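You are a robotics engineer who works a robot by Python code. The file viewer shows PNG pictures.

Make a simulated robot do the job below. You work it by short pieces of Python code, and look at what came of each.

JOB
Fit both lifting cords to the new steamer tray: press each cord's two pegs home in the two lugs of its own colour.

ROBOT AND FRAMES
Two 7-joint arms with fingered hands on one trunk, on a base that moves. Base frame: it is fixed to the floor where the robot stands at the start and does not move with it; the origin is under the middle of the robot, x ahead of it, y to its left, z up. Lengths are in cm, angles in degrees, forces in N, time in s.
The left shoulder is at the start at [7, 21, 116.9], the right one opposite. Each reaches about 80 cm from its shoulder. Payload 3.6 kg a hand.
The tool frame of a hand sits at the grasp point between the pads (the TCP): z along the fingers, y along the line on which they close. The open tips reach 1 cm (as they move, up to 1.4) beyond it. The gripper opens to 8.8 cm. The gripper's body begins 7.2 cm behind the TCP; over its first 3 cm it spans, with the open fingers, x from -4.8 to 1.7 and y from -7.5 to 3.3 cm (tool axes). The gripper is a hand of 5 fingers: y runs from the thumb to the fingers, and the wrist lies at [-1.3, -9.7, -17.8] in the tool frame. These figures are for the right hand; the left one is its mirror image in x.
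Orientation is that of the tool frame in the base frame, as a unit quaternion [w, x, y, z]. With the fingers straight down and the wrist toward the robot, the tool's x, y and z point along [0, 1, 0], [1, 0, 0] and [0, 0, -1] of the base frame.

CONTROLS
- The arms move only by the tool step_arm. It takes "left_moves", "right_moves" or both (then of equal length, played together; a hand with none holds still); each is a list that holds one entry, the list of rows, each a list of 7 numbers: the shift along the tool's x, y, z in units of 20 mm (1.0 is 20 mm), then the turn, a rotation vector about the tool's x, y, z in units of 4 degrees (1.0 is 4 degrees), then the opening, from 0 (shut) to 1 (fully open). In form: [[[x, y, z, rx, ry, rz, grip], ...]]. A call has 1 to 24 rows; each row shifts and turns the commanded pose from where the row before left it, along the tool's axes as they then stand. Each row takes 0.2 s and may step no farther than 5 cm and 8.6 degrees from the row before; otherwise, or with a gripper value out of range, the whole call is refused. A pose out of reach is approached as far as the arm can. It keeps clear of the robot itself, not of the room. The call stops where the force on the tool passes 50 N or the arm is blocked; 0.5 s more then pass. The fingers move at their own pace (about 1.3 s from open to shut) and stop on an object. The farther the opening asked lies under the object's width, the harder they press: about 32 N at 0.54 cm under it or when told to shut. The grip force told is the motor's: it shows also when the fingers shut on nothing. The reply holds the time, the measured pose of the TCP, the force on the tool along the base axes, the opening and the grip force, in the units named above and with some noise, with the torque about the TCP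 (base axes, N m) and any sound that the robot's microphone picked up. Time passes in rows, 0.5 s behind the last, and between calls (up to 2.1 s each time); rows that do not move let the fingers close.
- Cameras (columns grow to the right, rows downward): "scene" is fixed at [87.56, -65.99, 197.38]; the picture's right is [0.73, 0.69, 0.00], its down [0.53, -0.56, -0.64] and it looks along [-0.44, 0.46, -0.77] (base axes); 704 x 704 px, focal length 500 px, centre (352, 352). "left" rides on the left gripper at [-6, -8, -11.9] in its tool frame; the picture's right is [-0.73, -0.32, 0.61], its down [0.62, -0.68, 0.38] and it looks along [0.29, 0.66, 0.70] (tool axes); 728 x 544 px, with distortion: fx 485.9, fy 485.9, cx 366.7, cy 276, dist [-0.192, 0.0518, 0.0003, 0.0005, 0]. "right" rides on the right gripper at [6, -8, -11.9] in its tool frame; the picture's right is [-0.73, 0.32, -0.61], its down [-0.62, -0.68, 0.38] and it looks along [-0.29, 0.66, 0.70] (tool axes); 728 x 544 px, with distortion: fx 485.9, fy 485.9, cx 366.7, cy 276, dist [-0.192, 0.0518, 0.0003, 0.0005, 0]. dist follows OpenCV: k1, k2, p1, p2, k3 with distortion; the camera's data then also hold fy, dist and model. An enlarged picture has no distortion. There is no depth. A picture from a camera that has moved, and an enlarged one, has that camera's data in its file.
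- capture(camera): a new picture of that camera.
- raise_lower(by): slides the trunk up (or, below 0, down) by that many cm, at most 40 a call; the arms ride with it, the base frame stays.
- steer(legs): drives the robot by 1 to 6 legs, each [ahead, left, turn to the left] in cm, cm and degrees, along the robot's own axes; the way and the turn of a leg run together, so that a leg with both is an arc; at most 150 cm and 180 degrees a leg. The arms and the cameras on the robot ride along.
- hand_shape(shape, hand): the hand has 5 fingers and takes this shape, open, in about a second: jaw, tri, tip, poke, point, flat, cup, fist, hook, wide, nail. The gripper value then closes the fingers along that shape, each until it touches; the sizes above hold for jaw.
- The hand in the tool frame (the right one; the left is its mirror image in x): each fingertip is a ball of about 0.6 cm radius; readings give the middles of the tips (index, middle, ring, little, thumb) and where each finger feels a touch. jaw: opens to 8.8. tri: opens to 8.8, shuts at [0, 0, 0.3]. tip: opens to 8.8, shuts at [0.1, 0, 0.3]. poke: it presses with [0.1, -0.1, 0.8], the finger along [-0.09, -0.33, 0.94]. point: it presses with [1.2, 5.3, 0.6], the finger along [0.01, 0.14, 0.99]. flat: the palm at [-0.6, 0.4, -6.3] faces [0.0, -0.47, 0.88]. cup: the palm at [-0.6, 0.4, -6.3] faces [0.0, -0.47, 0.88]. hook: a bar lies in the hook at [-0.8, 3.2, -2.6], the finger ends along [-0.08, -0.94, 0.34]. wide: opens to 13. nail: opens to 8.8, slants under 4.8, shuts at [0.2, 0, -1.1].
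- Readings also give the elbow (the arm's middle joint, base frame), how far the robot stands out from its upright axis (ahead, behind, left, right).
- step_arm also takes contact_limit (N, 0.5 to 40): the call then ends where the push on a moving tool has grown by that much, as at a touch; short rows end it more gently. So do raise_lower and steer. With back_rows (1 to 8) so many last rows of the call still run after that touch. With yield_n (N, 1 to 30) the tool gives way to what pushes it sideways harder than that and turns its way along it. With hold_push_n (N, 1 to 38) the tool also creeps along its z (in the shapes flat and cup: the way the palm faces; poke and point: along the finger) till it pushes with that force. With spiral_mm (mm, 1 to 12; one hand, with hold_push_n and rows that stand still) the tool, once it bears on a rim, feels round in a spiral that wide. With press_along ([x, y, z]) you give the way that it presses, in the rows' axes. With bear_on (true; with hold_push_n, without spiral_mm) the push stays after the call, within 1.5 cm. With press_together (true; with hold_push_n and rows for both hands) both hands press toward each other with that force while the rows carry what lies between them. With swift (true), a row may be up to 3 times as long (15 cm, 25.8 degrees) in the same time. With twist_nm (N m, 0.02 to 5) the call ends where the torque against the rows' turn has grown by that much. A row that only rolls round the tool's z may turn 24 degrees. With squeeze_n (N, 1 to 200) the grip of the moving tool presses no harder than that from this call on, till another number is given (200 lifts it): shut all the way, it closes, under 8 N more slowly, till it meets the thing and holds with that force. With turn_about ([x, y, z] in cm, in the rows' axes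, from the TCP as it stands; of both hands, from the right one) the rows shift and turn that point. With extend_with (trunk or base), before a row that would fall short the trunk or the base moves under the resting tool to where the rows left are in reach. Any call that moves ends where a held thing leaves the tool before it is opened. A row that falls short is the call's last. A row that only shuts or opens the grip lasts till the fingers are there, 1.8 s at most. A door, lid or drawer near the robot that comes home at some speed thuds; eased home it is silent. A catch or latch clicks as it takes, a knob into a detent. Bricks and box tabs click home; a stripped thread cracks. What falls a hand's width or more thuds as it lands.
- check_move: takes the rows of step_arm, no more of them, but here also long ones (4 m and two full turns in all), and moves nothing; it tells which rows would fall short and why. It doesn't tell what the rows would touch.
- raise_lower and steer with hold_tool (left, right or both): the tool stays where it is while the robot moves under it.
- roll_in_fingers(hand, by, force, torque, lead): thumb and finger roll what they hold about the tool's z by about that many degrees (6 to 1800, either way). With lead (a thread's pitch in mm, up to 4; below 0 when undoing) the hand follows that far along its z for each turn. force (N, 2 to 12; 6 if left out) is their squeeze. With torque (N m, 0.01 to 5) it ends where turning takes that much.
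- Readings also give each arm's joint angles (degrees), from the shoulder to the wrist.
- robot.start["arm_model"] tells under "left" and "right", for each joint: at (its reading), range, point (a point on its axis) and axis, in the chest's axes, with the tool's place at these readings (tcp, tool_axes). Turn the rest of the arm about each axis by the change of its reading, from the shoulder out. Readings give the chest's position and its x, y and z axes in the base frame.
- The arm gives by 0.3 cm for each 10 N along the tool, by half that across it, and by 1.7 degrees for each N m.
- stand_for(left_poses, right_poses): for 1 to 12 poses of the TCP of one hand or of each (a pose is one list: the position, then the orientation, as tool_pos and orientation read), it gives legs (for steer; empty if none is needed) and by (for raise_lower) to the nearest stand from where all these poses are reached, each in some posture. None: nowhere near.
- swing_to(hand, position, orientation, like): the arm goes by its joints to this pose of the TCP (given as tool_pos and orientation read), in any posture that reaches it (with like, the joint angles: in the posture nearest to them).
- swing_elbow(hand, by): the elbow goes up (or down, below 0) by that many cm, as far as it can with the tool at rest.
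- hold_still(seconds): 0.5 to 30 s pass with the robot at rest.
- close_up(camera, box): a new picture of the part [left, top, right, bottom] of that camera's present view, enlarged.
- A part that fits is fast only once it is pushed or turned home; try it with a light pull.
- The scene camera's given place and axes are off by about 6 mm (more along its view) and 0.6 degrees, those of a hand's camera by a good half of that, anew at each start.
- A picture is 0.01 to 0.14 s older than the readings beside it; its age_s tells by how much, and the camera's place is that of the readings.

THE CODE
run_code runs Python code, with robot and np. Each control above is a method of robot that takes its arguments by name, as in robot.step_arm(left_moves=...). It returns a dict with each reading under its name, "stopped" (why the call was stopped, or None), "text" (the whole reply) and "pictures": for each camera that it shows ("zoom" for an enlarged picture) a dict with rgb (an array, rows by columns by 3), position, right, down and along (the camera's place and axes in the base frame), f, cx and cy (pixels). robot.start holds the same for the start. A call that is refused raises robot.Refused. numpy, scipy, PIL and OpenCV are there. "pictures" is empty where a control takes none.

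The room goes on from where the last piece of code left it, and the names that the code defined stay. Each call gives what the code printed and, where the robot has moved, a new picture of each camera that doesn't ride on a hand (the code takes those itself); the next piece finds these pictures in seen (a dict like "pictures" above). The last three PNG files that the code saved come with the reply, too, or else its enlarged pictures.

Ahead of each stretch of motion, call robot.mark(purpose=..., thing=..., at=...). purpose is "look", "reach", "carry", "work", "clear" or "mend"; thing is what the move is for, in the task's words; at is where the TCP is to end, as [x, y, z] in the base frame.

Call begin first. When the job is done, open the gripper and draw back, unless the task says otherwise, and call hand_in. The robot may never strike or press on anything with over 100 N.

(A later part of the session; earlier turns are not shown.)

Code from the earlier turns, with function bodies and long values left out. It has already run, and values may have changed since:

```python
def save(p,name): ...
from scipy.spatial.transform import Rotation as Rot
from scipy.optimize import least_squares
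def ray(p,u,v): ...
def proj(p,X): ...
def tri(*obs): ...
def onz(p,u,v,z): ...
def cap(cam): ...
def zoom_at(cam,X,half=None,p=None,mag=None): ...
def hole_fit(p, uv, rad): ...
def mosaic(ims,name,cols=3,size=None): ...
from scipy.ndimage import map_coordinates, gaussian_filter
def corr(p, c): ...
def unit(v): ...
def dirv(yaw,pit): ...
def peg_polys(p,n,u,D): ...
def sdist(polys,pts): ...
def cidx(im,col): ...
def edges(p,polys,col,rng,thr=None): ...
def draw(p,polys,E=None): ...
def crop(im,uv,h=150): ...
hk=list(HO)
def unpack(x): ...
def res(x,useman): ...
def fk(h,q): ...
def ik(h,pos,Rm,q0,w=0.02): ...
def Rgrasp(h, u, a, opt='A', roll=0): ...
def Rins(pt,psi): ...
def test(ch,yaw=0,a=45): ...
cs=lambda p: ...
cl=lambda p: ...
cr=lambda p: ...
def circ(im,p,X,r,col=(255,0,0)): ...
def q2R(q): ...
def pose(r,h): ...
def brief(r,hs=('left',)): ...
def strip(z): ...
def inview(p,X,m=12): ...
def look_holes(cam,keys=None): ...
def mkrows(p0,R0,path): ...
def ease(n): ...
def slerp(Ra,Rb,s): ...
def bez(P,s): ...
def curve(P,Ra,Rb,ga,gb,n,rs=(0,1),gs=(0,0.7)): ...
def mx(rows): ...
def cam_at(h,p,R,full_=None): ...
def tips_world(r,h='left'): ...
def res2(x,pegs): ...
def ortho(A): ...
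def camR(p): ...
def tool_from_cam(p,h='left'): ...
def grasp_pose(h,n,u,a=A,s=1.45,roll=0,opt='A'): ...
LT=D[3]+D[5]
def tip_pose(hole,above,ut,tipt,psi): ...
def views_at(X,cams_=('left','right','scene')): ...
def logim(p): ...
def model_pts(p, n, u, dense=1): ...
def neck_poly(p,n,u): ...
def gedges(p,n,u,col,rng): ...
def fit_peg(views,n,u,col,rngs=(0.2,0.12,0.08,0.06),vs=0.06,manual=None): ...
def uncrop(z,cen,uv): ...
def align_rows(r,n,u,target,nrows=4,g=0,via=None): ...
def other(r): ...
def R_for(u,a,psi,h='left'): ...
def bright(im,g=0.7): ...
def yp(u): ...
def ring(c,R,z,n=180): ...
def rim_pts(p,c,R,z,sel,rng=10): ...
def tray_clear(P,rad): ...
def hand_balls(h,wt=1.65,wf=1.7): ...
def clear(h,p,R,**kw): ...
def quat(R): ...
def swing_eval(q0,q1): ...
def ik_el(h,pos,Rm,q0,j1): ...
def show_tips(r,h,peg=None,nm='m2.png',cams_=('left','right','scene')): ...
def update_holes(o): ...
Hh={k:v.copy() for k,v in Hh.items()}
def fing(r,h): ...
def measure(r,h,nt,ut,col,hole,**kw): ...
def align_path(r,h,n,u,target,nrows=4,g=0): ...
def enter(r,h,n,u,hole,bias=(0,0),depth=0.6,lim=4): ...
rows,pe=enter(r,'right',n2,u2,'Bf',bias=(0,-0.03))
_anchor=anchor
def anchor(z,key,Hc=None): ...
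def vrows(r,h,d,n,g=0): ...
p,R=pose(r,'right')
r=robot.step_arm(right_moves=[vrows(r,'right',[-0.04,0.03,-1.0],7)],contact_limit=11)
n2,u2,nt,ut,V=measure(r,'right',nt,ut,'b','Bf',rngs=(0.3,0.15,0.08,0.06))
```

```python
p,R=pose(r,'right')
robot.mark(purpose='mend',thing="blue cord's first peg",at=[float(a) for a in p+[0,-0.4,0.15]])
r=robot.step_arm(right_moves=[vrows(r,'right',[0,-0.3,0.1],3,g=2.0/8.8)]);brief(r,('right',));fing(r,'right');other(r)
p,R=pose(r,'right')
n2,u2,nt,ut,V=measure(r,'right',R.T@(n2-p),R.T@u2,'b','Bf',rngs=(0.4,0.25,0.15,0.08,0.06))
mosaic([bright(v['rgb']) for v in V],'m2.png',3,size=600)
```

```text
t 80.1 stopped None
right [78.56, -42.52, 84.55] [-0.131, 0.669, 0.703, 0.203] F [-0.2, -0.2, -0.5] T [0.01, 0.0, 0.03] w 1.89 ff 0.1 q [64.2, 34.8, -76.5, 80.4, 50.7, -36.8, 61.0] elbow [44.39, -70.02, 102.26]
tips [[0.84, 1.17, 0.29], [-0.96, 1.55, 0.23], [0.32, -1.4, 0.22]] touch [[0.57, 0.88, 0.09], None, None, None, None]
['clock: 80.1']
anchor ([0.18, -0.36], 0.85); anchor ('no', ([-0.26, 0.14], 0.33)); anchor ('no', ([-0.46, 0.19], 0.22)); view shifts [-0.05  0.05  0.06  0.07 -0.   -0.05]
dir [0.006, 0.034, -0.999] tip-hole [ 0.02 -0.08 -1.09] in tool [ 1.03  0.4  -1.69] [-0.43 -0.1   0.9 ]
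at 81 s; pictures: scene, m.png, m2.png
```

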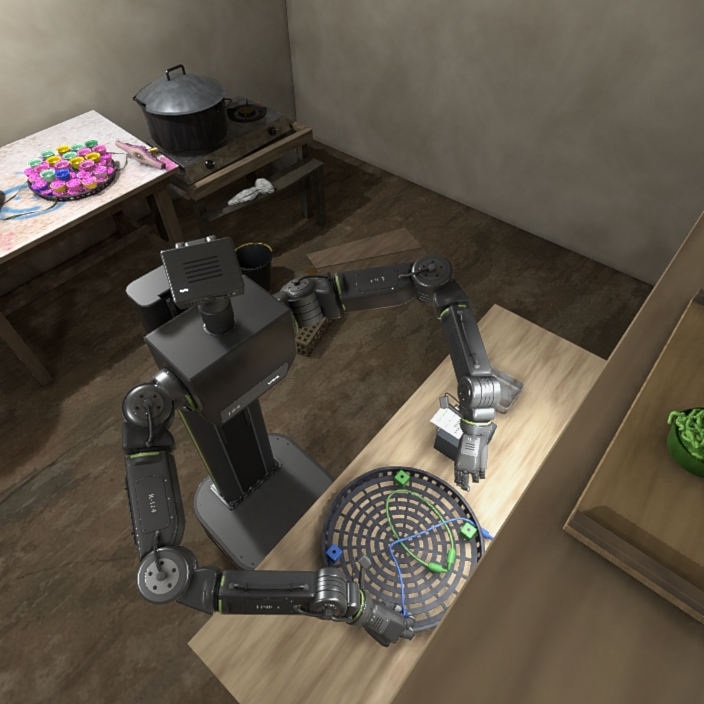

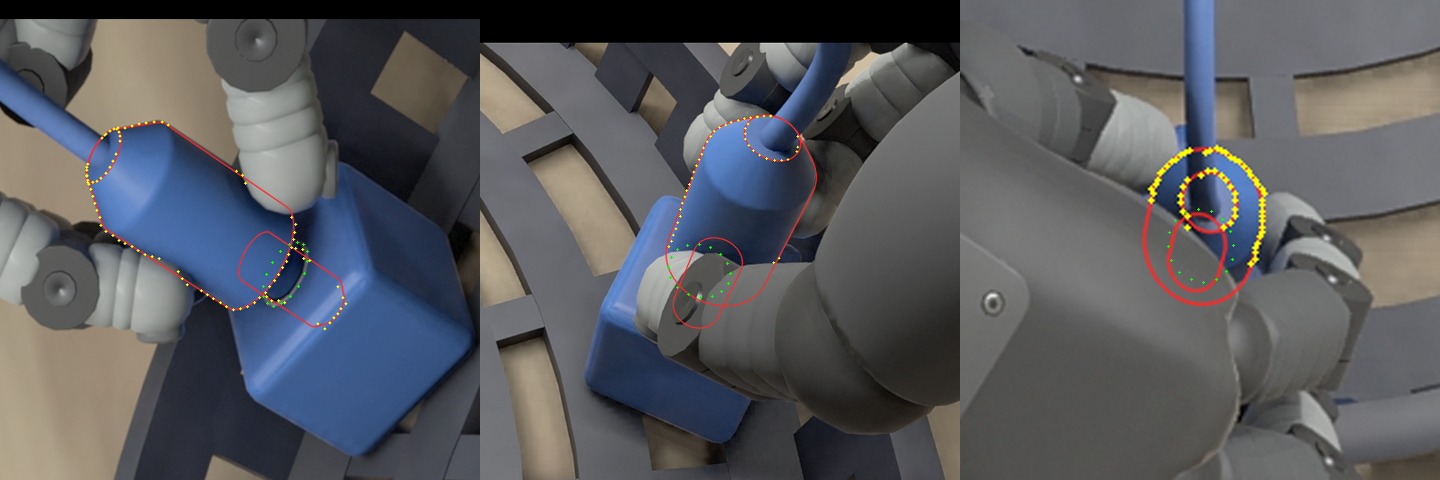

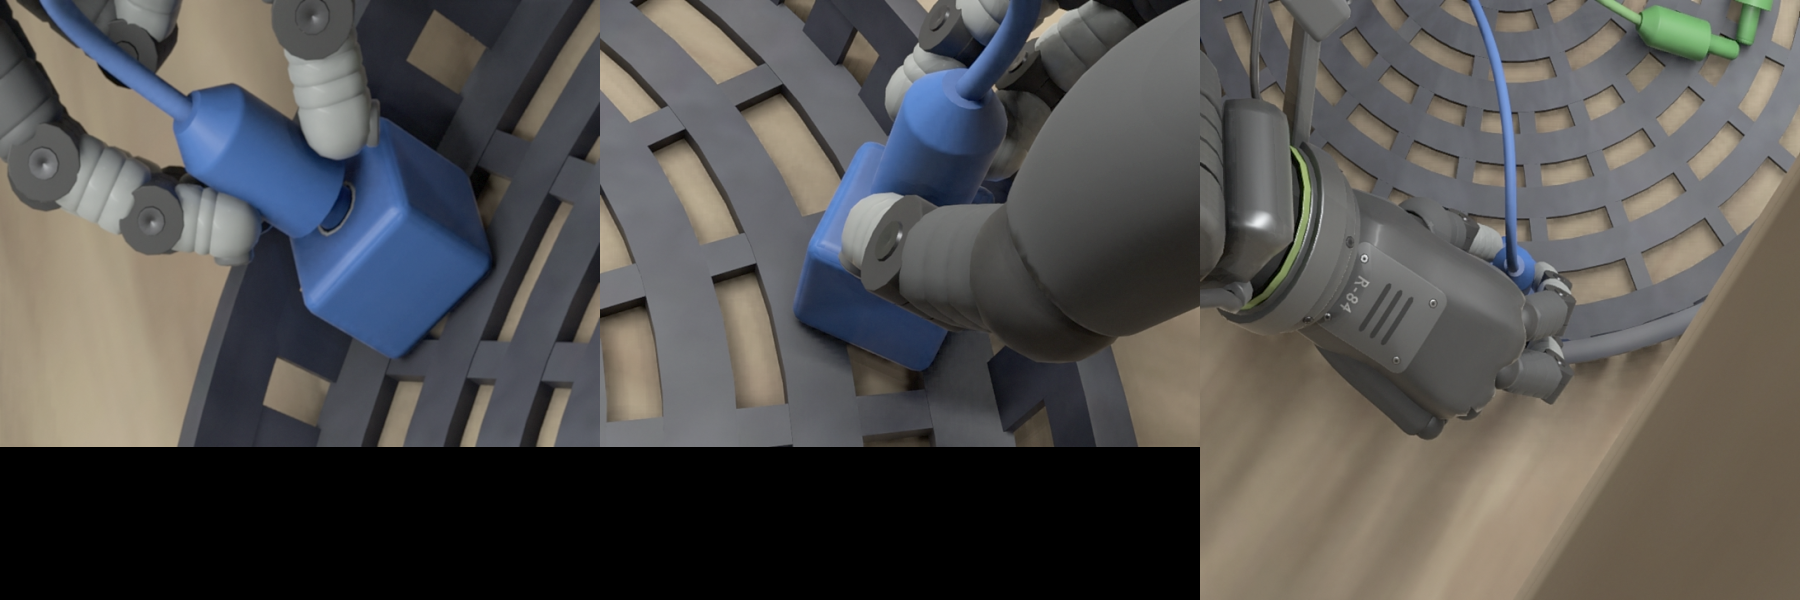

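```python
p,R=pose(r,'right')
Rn,ptn=R_for(np.array([0,0,-1.]),11,0,'right')
axp=n2+1.15*u2-0.15*R[:,1]
pn=axp-Rn@np.array([0,0,0.25])
rows=mkrows(p,R,curve([p,pn],R,Rn,2.5/8.8,2.5/8.8,4));print(pn,mx(rows))
robot.mark(purpose='mend',thing="blue cord's first peg",at=[float(a) for a in pn])
r=robot.step_arm(right_moves=[rows]);brief(r,('right',));fing(r,'right')
r=robot.step_arm(right_moves=[[[0,0,0,0,0,0,0]]],squeeze_n=22);brief(r,('right',));fing(r,'right')
p,R=pose(r,'right')
n2,u2,nt,ut,V=measure(r,'right',R.T@(n2-p),R.T@u2,'b','Bf',rngs=(0.25,0.15,0.08,0.06))
```

```text
[ 78.59 -42.39  85.64] (np.float64(0.34), np.float64(5.47))
t 82.6 stopped None
right [78.46, -42.28, 85.71] [-0.069, 0.704, 0.703, 0.069] F [0.2, 0.4, 0.0] T [0.0, -0.03, 0.03] w 2.38 ff 0.0 q [72.0, 28.1, -80.4, 77.5, 49.5, -56.7, 60.4] elbow [47.19, -66.96, 105.18]
tips [[0.71, 1.85, 0.3], [-0.71, 1.78, 0.32], [-0.01, -2.07, 0.29]] touch None
t 83.9 stopped None
right [78.47, -42.27, 85.67] [-0.068, 0.705, 0.703, 0.068] F [1.0, -0.5, 0.3] T [-0.02, -0.04, 0.03] w 1.39 ff 14.4 q [72.0, 28.1, -80.4, 77.5, 49.5, -56.7, 60.4] elbow [47.19, -66.96, 105.18]
tips [[0.68, 0.93, 0.29], [-0.79, 1.05, 0.24], [0.03, -1.33, 0.25]] touch [[0.46, 0.6, 0.19], [-0.5, 0.71, 0.48], None, None, [-0.06, -0.92, 0.08]]
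anchor ([0.2, -0.4], 0.77); anchor ('no', ([0.47, 0.16], 0.35)); anchor ('no', ([-0.47, -0.47], 0.0)); view shifts [-0.07  0.03 -0.02  0.07  0.    0.  ]
dir [0.03, 0.022, -0.999] tip-hole [-0.   -0.08 -1.11] in tool [ 0.12  0.13 -0.86] [-0.17  0.03  0.99]
at 84 s; pictures: scene, m.png
```

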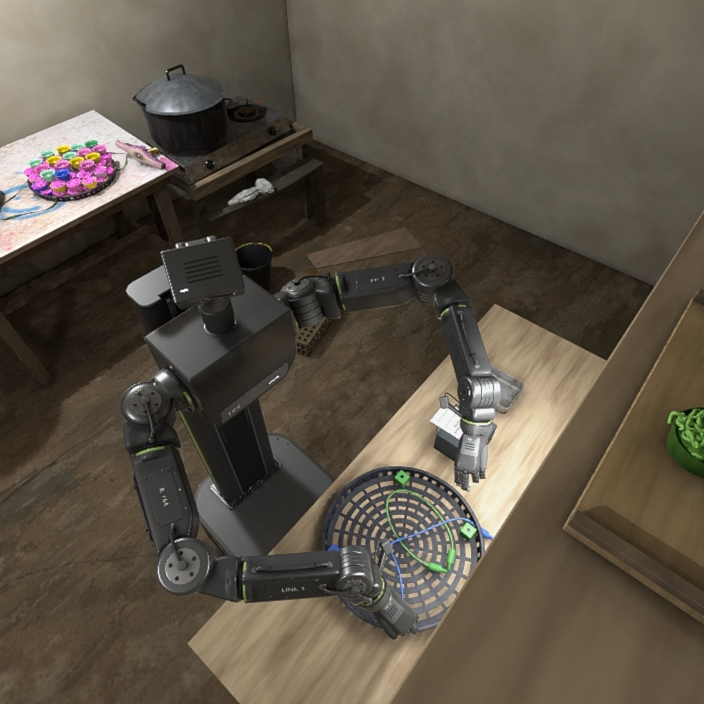

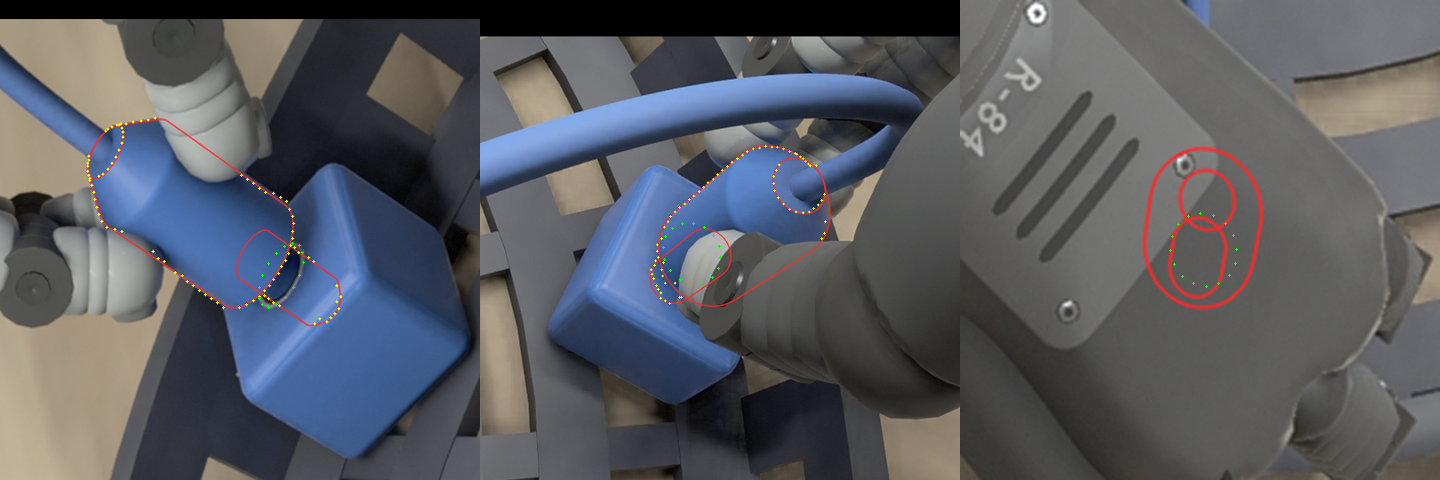

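```python
p,R=pose(r,'right')
robot.mark(purpose='work',thing="blue cord's first peg",at=[float(a) for a in p-[0,0,0.5]])
r=robot.step_arm(right_moves=[vrows(r,'right',[0,0,-1.5],9)],contact_limit=28,squeeze_n=28);brief(r,('right',));fing(r,'right');other(r)
n2,u2,nt,ut,V=measure(r,'right',nt,ut,'b','Bf',rngs=(0.4,0.25,0.15,0.08,0.06))
mosaic([bright(v['rgb']) for v in V[:2]],'m2.png',2)
```

```text
t 86.2 stopped None
right [78.52, -42.23, 85.26] [-0.064, 0.705, 0.703, 0.072] F [-4.5, 0.7, 20.3] T [-0.1, -0.12, 0.01] w 0.85 ff 28.4 q [71.2, 27.5, -80.4, 76.3, 48.6, -55.6, 60.2] elbow [46.85, -66.65, 105.02]
tips [[0.9, 0.1, -0.08], [-0.73, 1.32, 0.25], [0.0, -0.92, 0.01]] touch [[0.68, 0.21, -0.11], [-0.54, 1.0, 0.46], None, None, [-0.04, -0.48, 0.02]]
['clock: 86.2']
anchor ([0.1, -0.09], 0.68); anchor ('no', ([0.46, -0.08], 0.33)); anchor ('no', ([-0.47, -0.47], 0.0)); view shifts [ 0.03 -0.01  0.01 -0.03  0.    0.  ]
dir [-0.028, -0.078, -0.997] tip-hole [-0.21 -0.34 -1.3 ] in tool [ 0.31  0.16 -1.03] [-0.27 -0.04  0.96]
at 86 s; pictures: scene, m.png, m2.png
```

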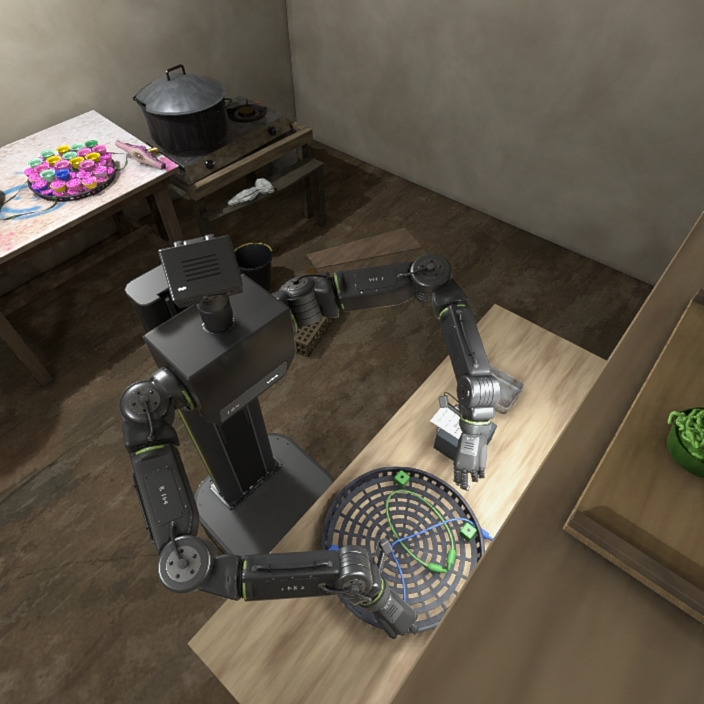

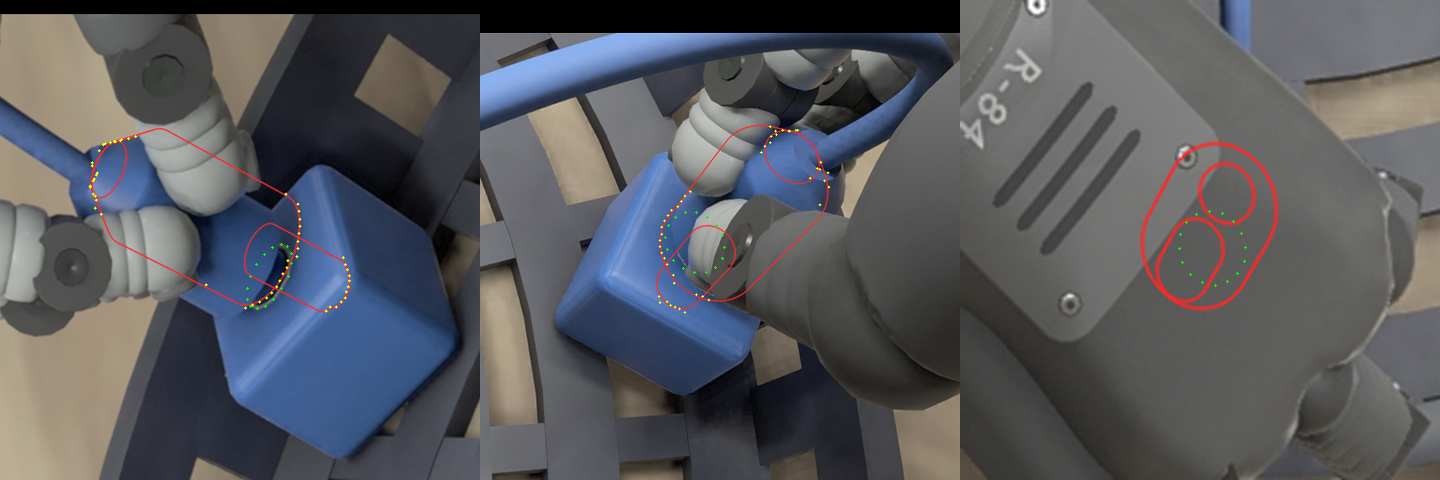

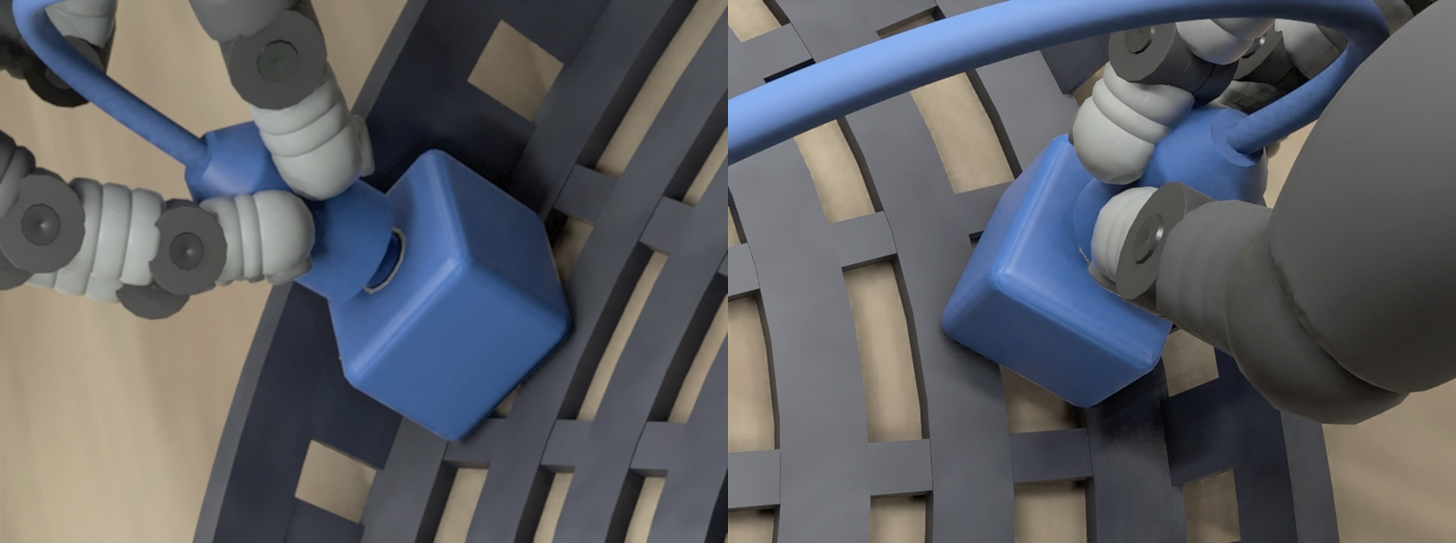

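```python
p,R=pose(r,'right')
robot.mark(purpose='mend',thing="blue cord's first peg",at=[float(a) for a in p+[0,0,2.3]])
rows=vrows(r,'right',[0,0,0.9],2,g=2.2/8.8)+vrows(r,'right',[0,0,0],1,g=2.2/8.8)+vrows(r,'right',[0.05,0.05,2.35],4,g=2.2/8.8)
r=robot.step_arm(right_moves=[rows]);brief(r,('right',));fing(r,'right');other(r)
p,R=pose(r,'right')
u0=np.array([0,0,-1.]);n0=Hh['Bf']+[0,0,LT-1.1]
n2,u2,nt,ut,V=measure(r,'right',R.T@(n0-p),R.T@u0,'b','Bf',rngs=(0.4,0.25,0.15,0.08,0.06))
mosaic([bright(v['rgb']) for v in V[:2]],'m2.png',2)
```

```text
t 88.4 stopped None
right [78.63, -42.26, 87.55] [-0.068, 0.705, 0.703, 0.069] F [-0.7, -0.3, -0.3] T [-0.02, -0.01, -0.03] w 2.26 ff 0.1 q [74.4, 28.4, -81.0, 78.3, 51.3, -58.0, 60.5] elbow [47.13, -67.21, 106.4]
tips [[0.8, 1.76, 0.36], [-0.68, 1.68, 0.29], [-0.04, -1.75, 0.26]] touch None
['clock: 88.4']
anchor ([-0.16, -0.27], 0.67); anchor ('no', ([-0.43, -0.14], 0.22)); anchor ('no', ([-0.47, -0.47], 0.0)); view shifts [ 0.03  0.    0.03 -0.02  0.    0.  ]
dir [-0.005, 0.006, -1.0] tip-hole [ 0.18 -0.25 -1.23] in tool [-0.37  0.32  1.08] [-0.19 -0.01  0.98]
at 88 s; pictures: scene, m.png, m2.png
```

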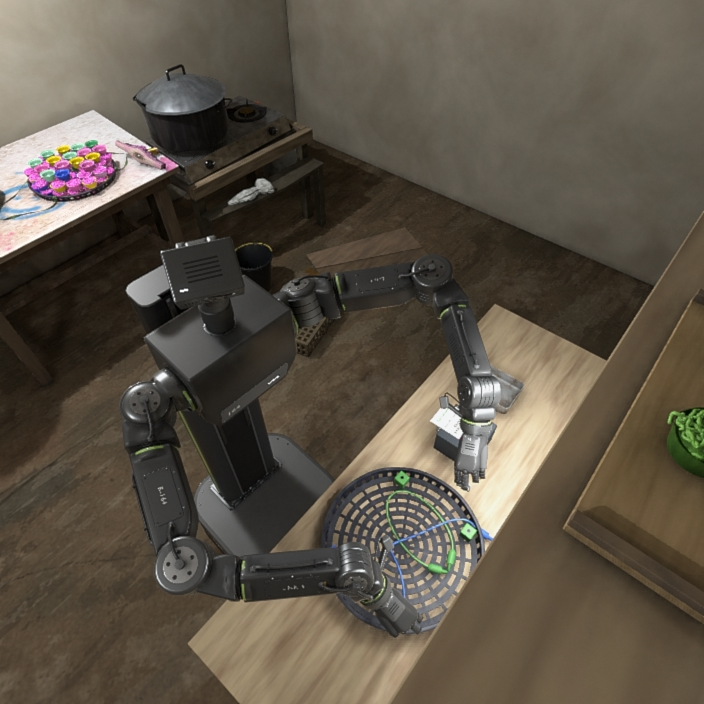

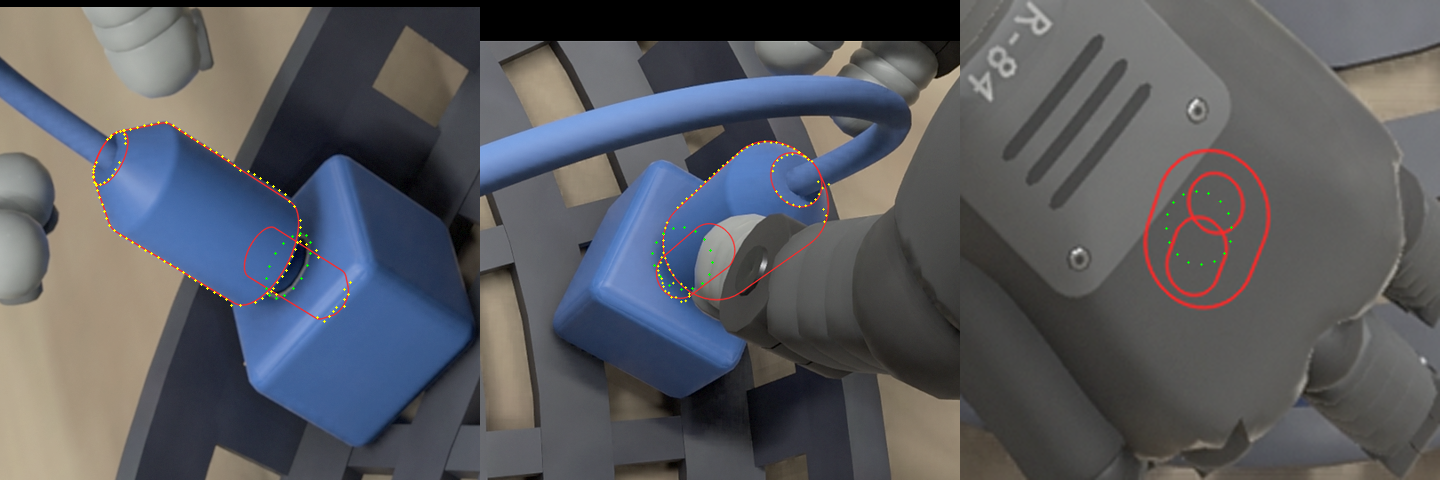

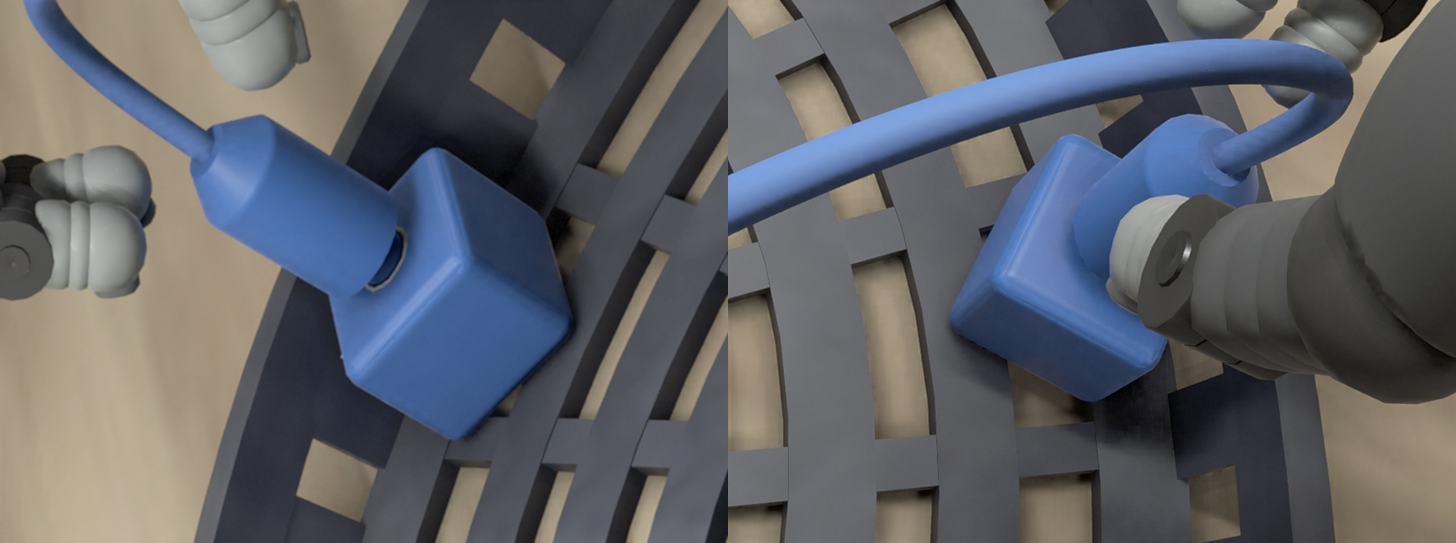

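```python
p,R=pose(r,'right')
robot.mark(purpose='work',thing="blue cord's first peg",at=[float(a) for a in p-[0,0,0.9]])
r=robot.step_arm(right_moves=[[[-0.09,0,0,0,0,0,0.12],[0,0,0,0,0,0,0]]],squeeze_n=14);brief(r,('right',));fing(r,'right')
r=robot.step_arm(right_moves=[vrows(r,'right',[0,0,-1.0],6)+vrows(r,'right',[0,0,0],3)],contact_limit=22);brief(r,('right',));fing(r,'right');other(r);print(r.get('right_mean force'))
V=views_at(Hh['Bf']+[0,0,1.8],('left','right'));mosaic([bright(v['rgb']) for v in V[:2]],'m2.png',2)
```

```text
t 89.9 stopped None
right [78.62, -42.42, 87.42] [-0.068, 0.705, 0.703, 0.069] F [0.2, 0.1, 0.0] T [0.02, 0.0, -0.04] w 0.01 ff 12.5 q [74.3, 28.5, -80.9, 78.2, 51.4, -57.9, 60.2] elbow [47.13, -67.21, 106.4]
tips [[0.86, 0.11, 0.29], [-0.68, 0.83, 0.37], [-0.06, -0.49, 0.38]] touch None
t 92.0 stopped None
right [78.62, -42.52, 87.32] [-0.066, 0.704, 0.704, 0.072] F [1.6, -0.3, 15.6] T [-0.01, -0.03, 0.04] w 0.01 ff 5.4 q [73.9, 28.4, -80.8, 77.7, 51.0, -57.1, 60.1] elbow [47.34, -66.97, 106.38]
tips [[0.66, -0.06, 0.24], [-0.7, 0.69, 0.36], [-0.12, -0.39, 0.27]] touch [None, [-0.39, 0.51, 1.05], None, None, [0.02, -0.43, 0.6]]
['clock: 92.0']
[0.86, 0.3, 15.72]
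at 92 s; pictures: scene, m2.png
```

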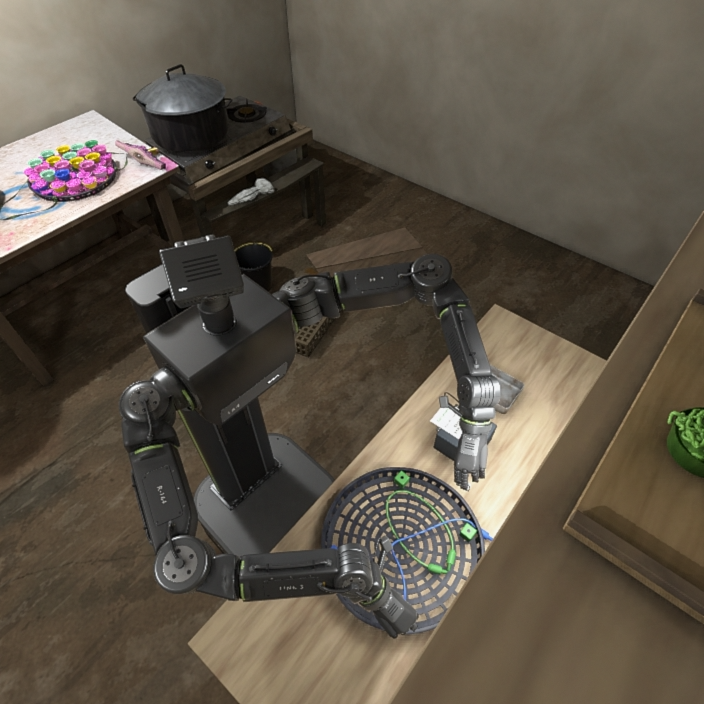

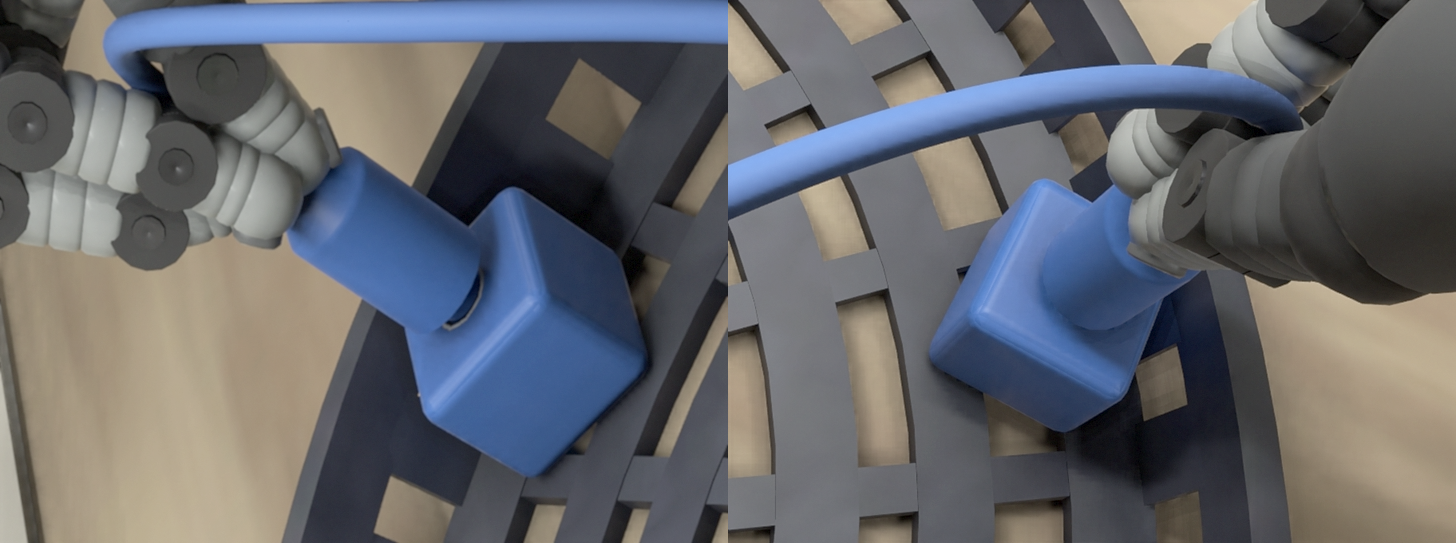

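```python
z_before=V[0]
r=robot.step_arm(right_moves=[vrows(r,'right',[-0.03,0,-0.95],6)+vrows(r,'right',[0,0,0],3)],contact_limit=22);brief(r,('right',));fing(r,'right');other(r);print(r.get('right_mean force'))
V=views_at(Hh['Bf']+[0,0,1.8],('left','right'));mosaic([bright(v['rgb']) for v in V[:2]],'m2.png',2)
```

```text
t 94.0 stopped None
right [78.52, -42.45, 86.77] [-0.065, 0.704, 0.704, 0.073] F [2.4, -0.5, 24.2] T [-0.01, -0.05, 0.02] w 0.01 ff 5.2 q [73.2, 28.1, -80.8, 77.2, 50.3, -56.4, 60.2] elbow [47.14, -67.02, 105.67]
tips [[0.74, -0.02, 0.34], [-0.7, 0.69, 0.36], [-0.12, -0.39, 0.27]] touch [None, [-0.36, 0.6, 0.99], None, None, [0.02, -0.33, 0.62]]
['clock: 94.0', 'heard: snap']
[2.33, -0.49, 24.51]
at 94 s; pictures: scene, m2.png
```

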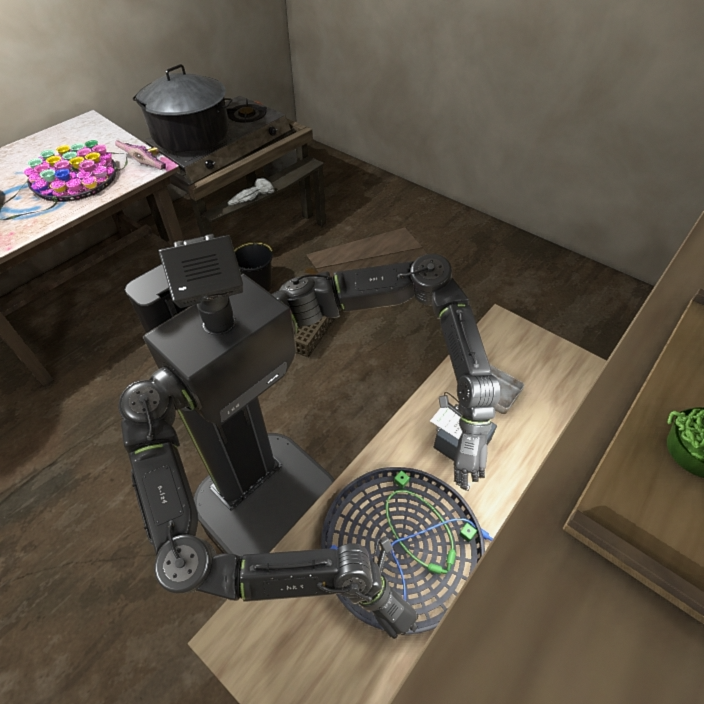

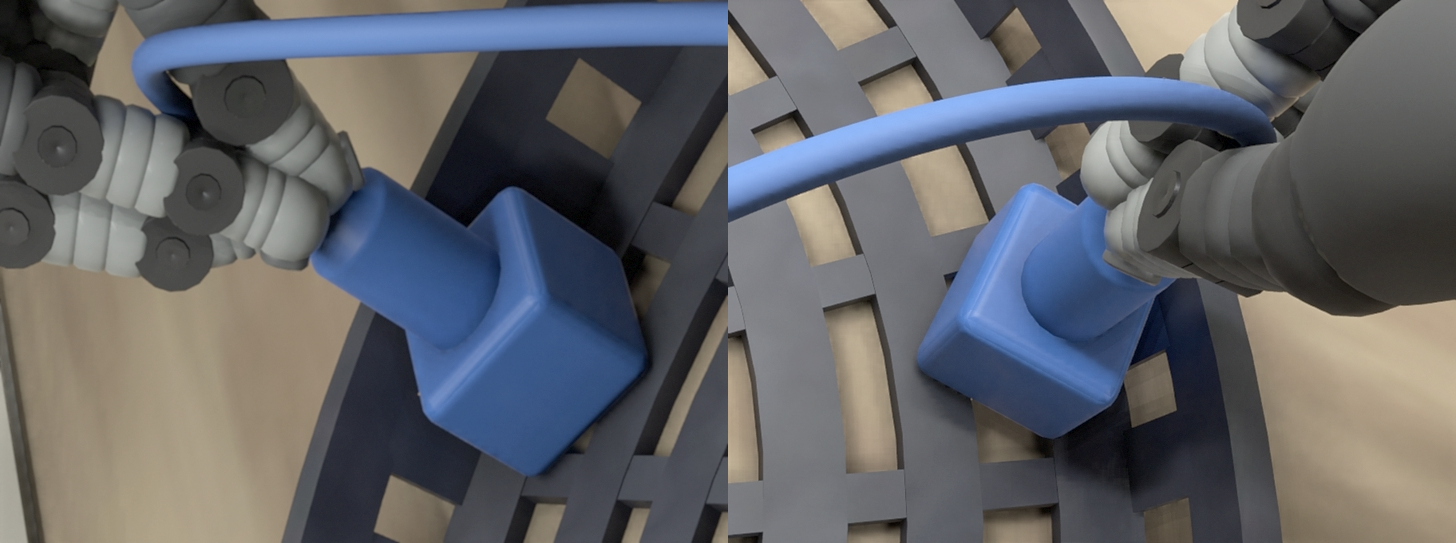

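```python
p,R=pose(r,'right')
pv=np.array([63,-62,98.])
def aim(h,pv,R0,target,px,w=60):
    def f(v):
        Rr=Rot.from_rotvec(np.radians(v)).as_matrix()@R0
        return np.r_[(proj(cam_at(h,pv,Rr),target)-px)/10,v/w]
    v=least_squares(f,[10,0,20.] if h=='right' else [0,0,0.]).x;return Rot.from_rotvec(np.radians(v)).as_matrix()@R0,v
Rv,v=aim('right',pv,R,np.array([67,-31,83.]),[230,170])
c=cam_at('right',pv,Rv);print(v,c['position'],{k:proj(c,Hh[k]) for k in hk})
path=[(p+[0,0,-0.4],R,0.0),(p+[0,0,0.5],R,0.2),(p+[0,-0.1,1.0],R,0.3)]
p_cmd=p+[0,0,-1.35]
path+=curve([p+[0,-0.1,1.0],p+[0,-6,7],pv],R,Rv,0.3,0.34,10,rs=(0.15,1))
rows=mkrows(p_cmd,R,path)
t=robot.check_move(right_moves=[rows])['text'];print(t[:80],mx(rows));assert t.startswith('every row')
robot.mark(purpose='clear',thing="blue cord's first peg",at=[float(a) for a in pv])
r=robot.step_arm(right_moves=[rows]);brief(r,('right',));other(r)
pl,_=cap('left');pr,_=cap('right');mosaic([bright(pl['rgb'],.8),bright(pr['rgb'],.8)],'m2.png',2)
z=robot.close_up(camera='scene',box=[310,450,510,650])['pictures']['zoom'];save(z,'z.png')
o6,i6=look_holes('scene',['Gf','Gn','Bn']);update_holes(o6)
V=views_at(np.array([80.5,-16,81.5]),('left','scene'));mosaic([bright(v['rgb']) for v in V],'m.png',2)
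```

```text
[24.56 15.13 37.82] [ 59.59 -68.48 111.71] {'Gf': array([278.63,  79.13]), 'Gn': array([119.78, 138.59]), 'Bn': array([191.17, 287.7 ]), 'Bf': array([398.9 , 190.04])}
every row is in reach
right fingertips at the last pose, as now bent (base frame (np.float64(4.01), np.float64(7.34))
t 97.6 stopped None
right [63.11, -61.97, 98.2] [-0.327, 0.415, 0.844, 0.098] F [0.4, 0.5, 0.0] T [0.0, -0.01, 0.0] w 2.86 ff 0.0 q [73.1, 64.0, -68.3, 80.8, 126.1, -77.7, -12.2] elbow [35.56, -81.41, 110.19]
['clock: 97.6']
Gf scene off cm [-0.06  0.35] dia 1.03
Gn scene off cm [0.01 0.25] dia 0.97
Bn scene off cm [-0.09  0.25] dia 0.99
tray turn -0.44 {'Gf': array([ 0.21, -0.42]), 'Gn': array([ 0.21, -0.27]), 'Bn': array([ 0.02, -0.27]), 'Bf': array([ 0.02, -0.42])}
at 98 s; pictures: scene, m2.png, z.png, m.png
```

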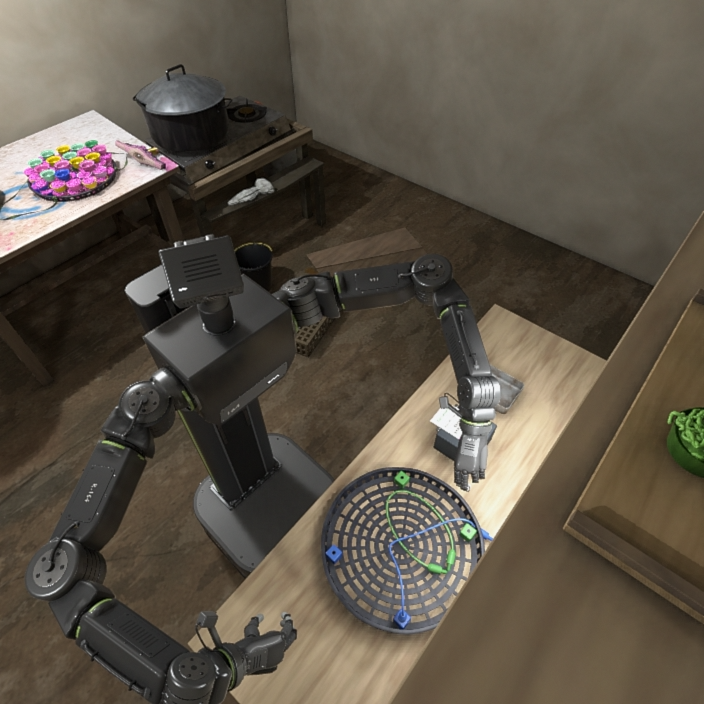

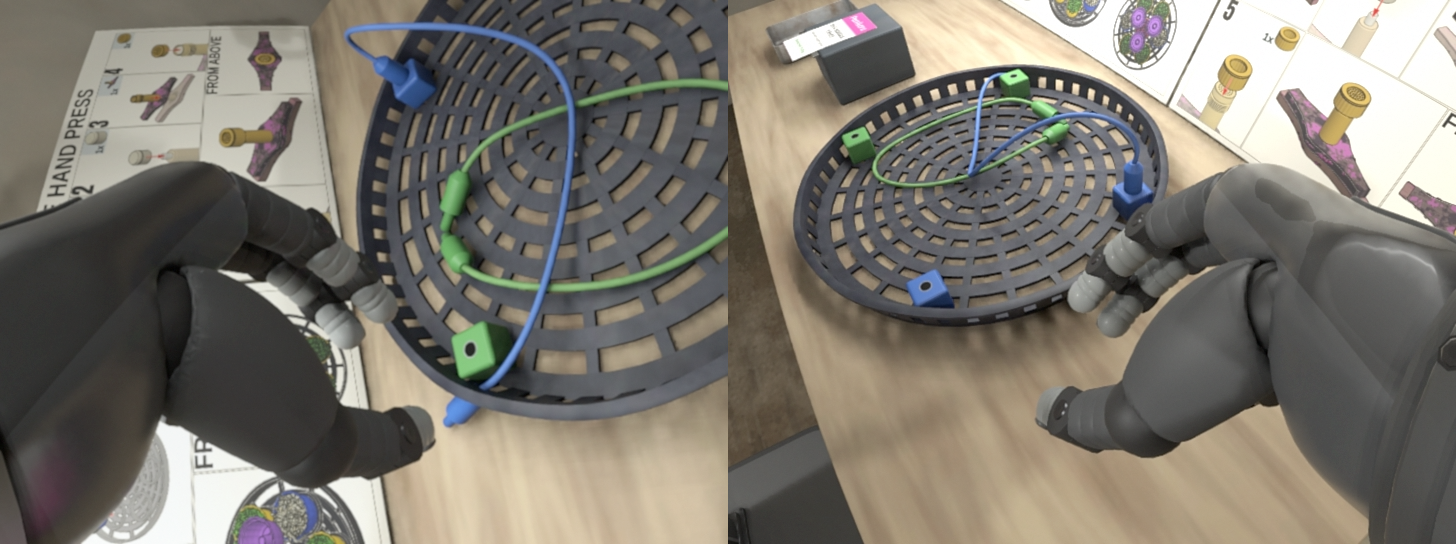

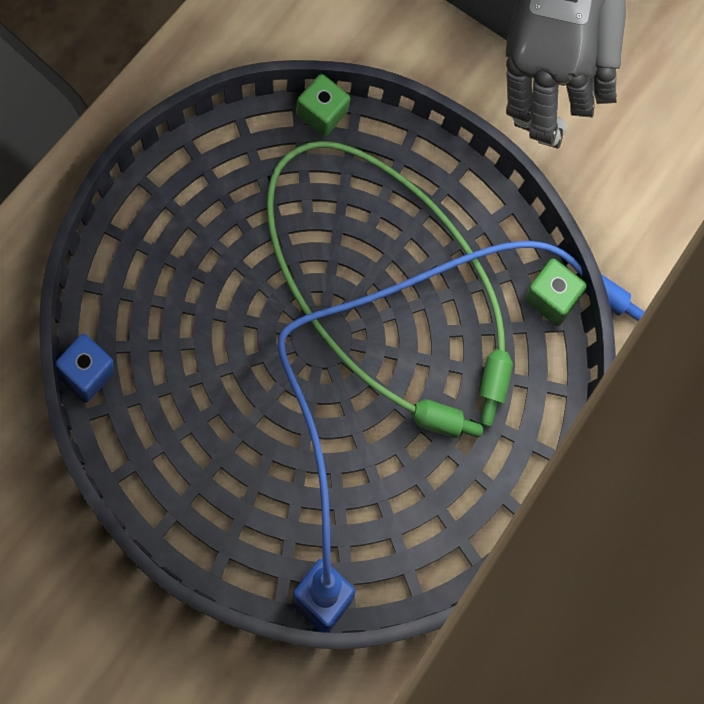

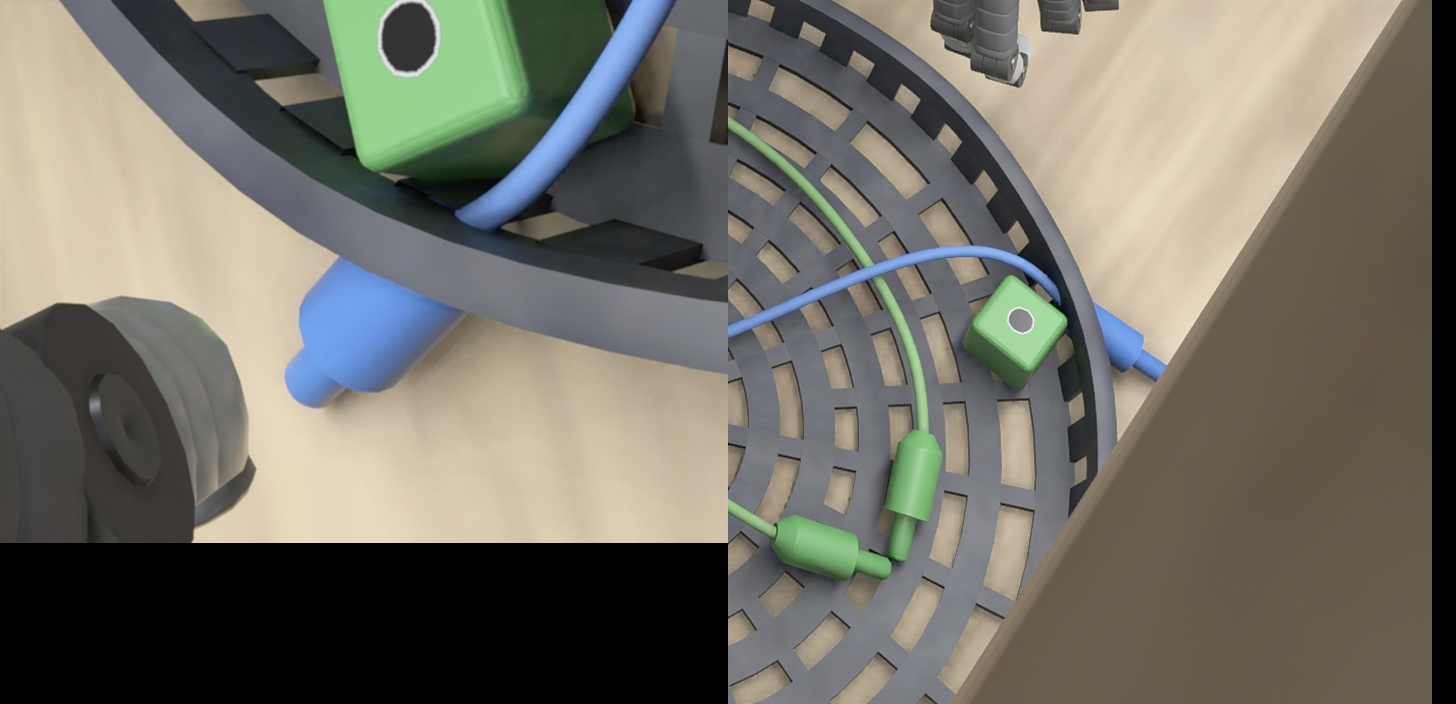

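```python
V=[anchor(v,'Gf')[0] for v in V]
n0=np.array([79.2,-16.3,82.0]);u0=dirv(15,22)
manual=[(0,LT-0.1,np.array([310,383])),(1,3.0,np.array([1134-728,355]))]
nb1,ub1,ims=fit_peg(V,n0,u0,'b',rngs=(0.3,0.2,0.1,0.06),manual=manual);mosaic(ims,'m2.png',2)
TC=np.mean([Hh[k] for k in hk],0)[:2]
print(nb1,yp(ub1),'tip',nb1+LT*ub1,'radius of axis',[round(float(np.linalg.norm((nb1+s*ub1)[:2]-TC)),2) for s in (0,1,2,3,4.6)],Hh['Gf'])
# cord in 3D from scene and right/left views
zs_=cs(z)
pts=[(578,268),(560,251),(535,243),(505,246),(470,257),(420,279),(370,299),(320,315),(288,333),(288,370),(308,420),(322,480),(326,540)]
def cord3d(zs_,pts,others,col):
    out=[]
    for u_,v_ in pts:
        o,d=ray(zs_,u_,v_);zz=np.arange(80.5,93,0.05);P=o+np.outer((zz-o[2])/d[2],d);sc=0
        for w in others:
            I=gaussian_filter(cidx(w['rgb'],col),0.8);q=proj(w,P);sc=sc+map_coordinates(I,[q[:,1],q[:,0]],order=1,mode='constant')
        out.append(P[np.argmax(gaussian_filter(sc,2))])
    return np.array(out)
print(cord3d(zs_,pts,[cl(pl),cr(pr)],'b'))
```

```text
view shifts [-0.03  0.03 -0.04 -0.  ]
[ 79.17 -16.13  81.96] [15.5 20.3] tip [ 83.32 -14.98  80.36] radius of axis [17.79, 18.53, 19.28, 20.06, 21.32] [ 78.25 -18.19  83.06]
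[[ 78.42 -16.02  82.1 ]
 [ 76.95 -16.15  82.65]
 [ 75.47 -16.94  82.85]
 [ 74.12 -18.34  82.55]
 [ 72.83 -20.32  82.  ]
 [ 71.24 -23.48  81.25]
 [ 69.63 -26.64  80.8 ]
 [ 67.96 -29.79  81.05]
 [ 68.17 -33.72  86.6 ]
 [ 69.67 -35.47  86.85]
 [ 72.79 -37.52  89.45]
 [ 75.12 -38.63  86.05]
 [ 77.69 -41.71  89.45]]
at 98 s; pictures: m2.png
```

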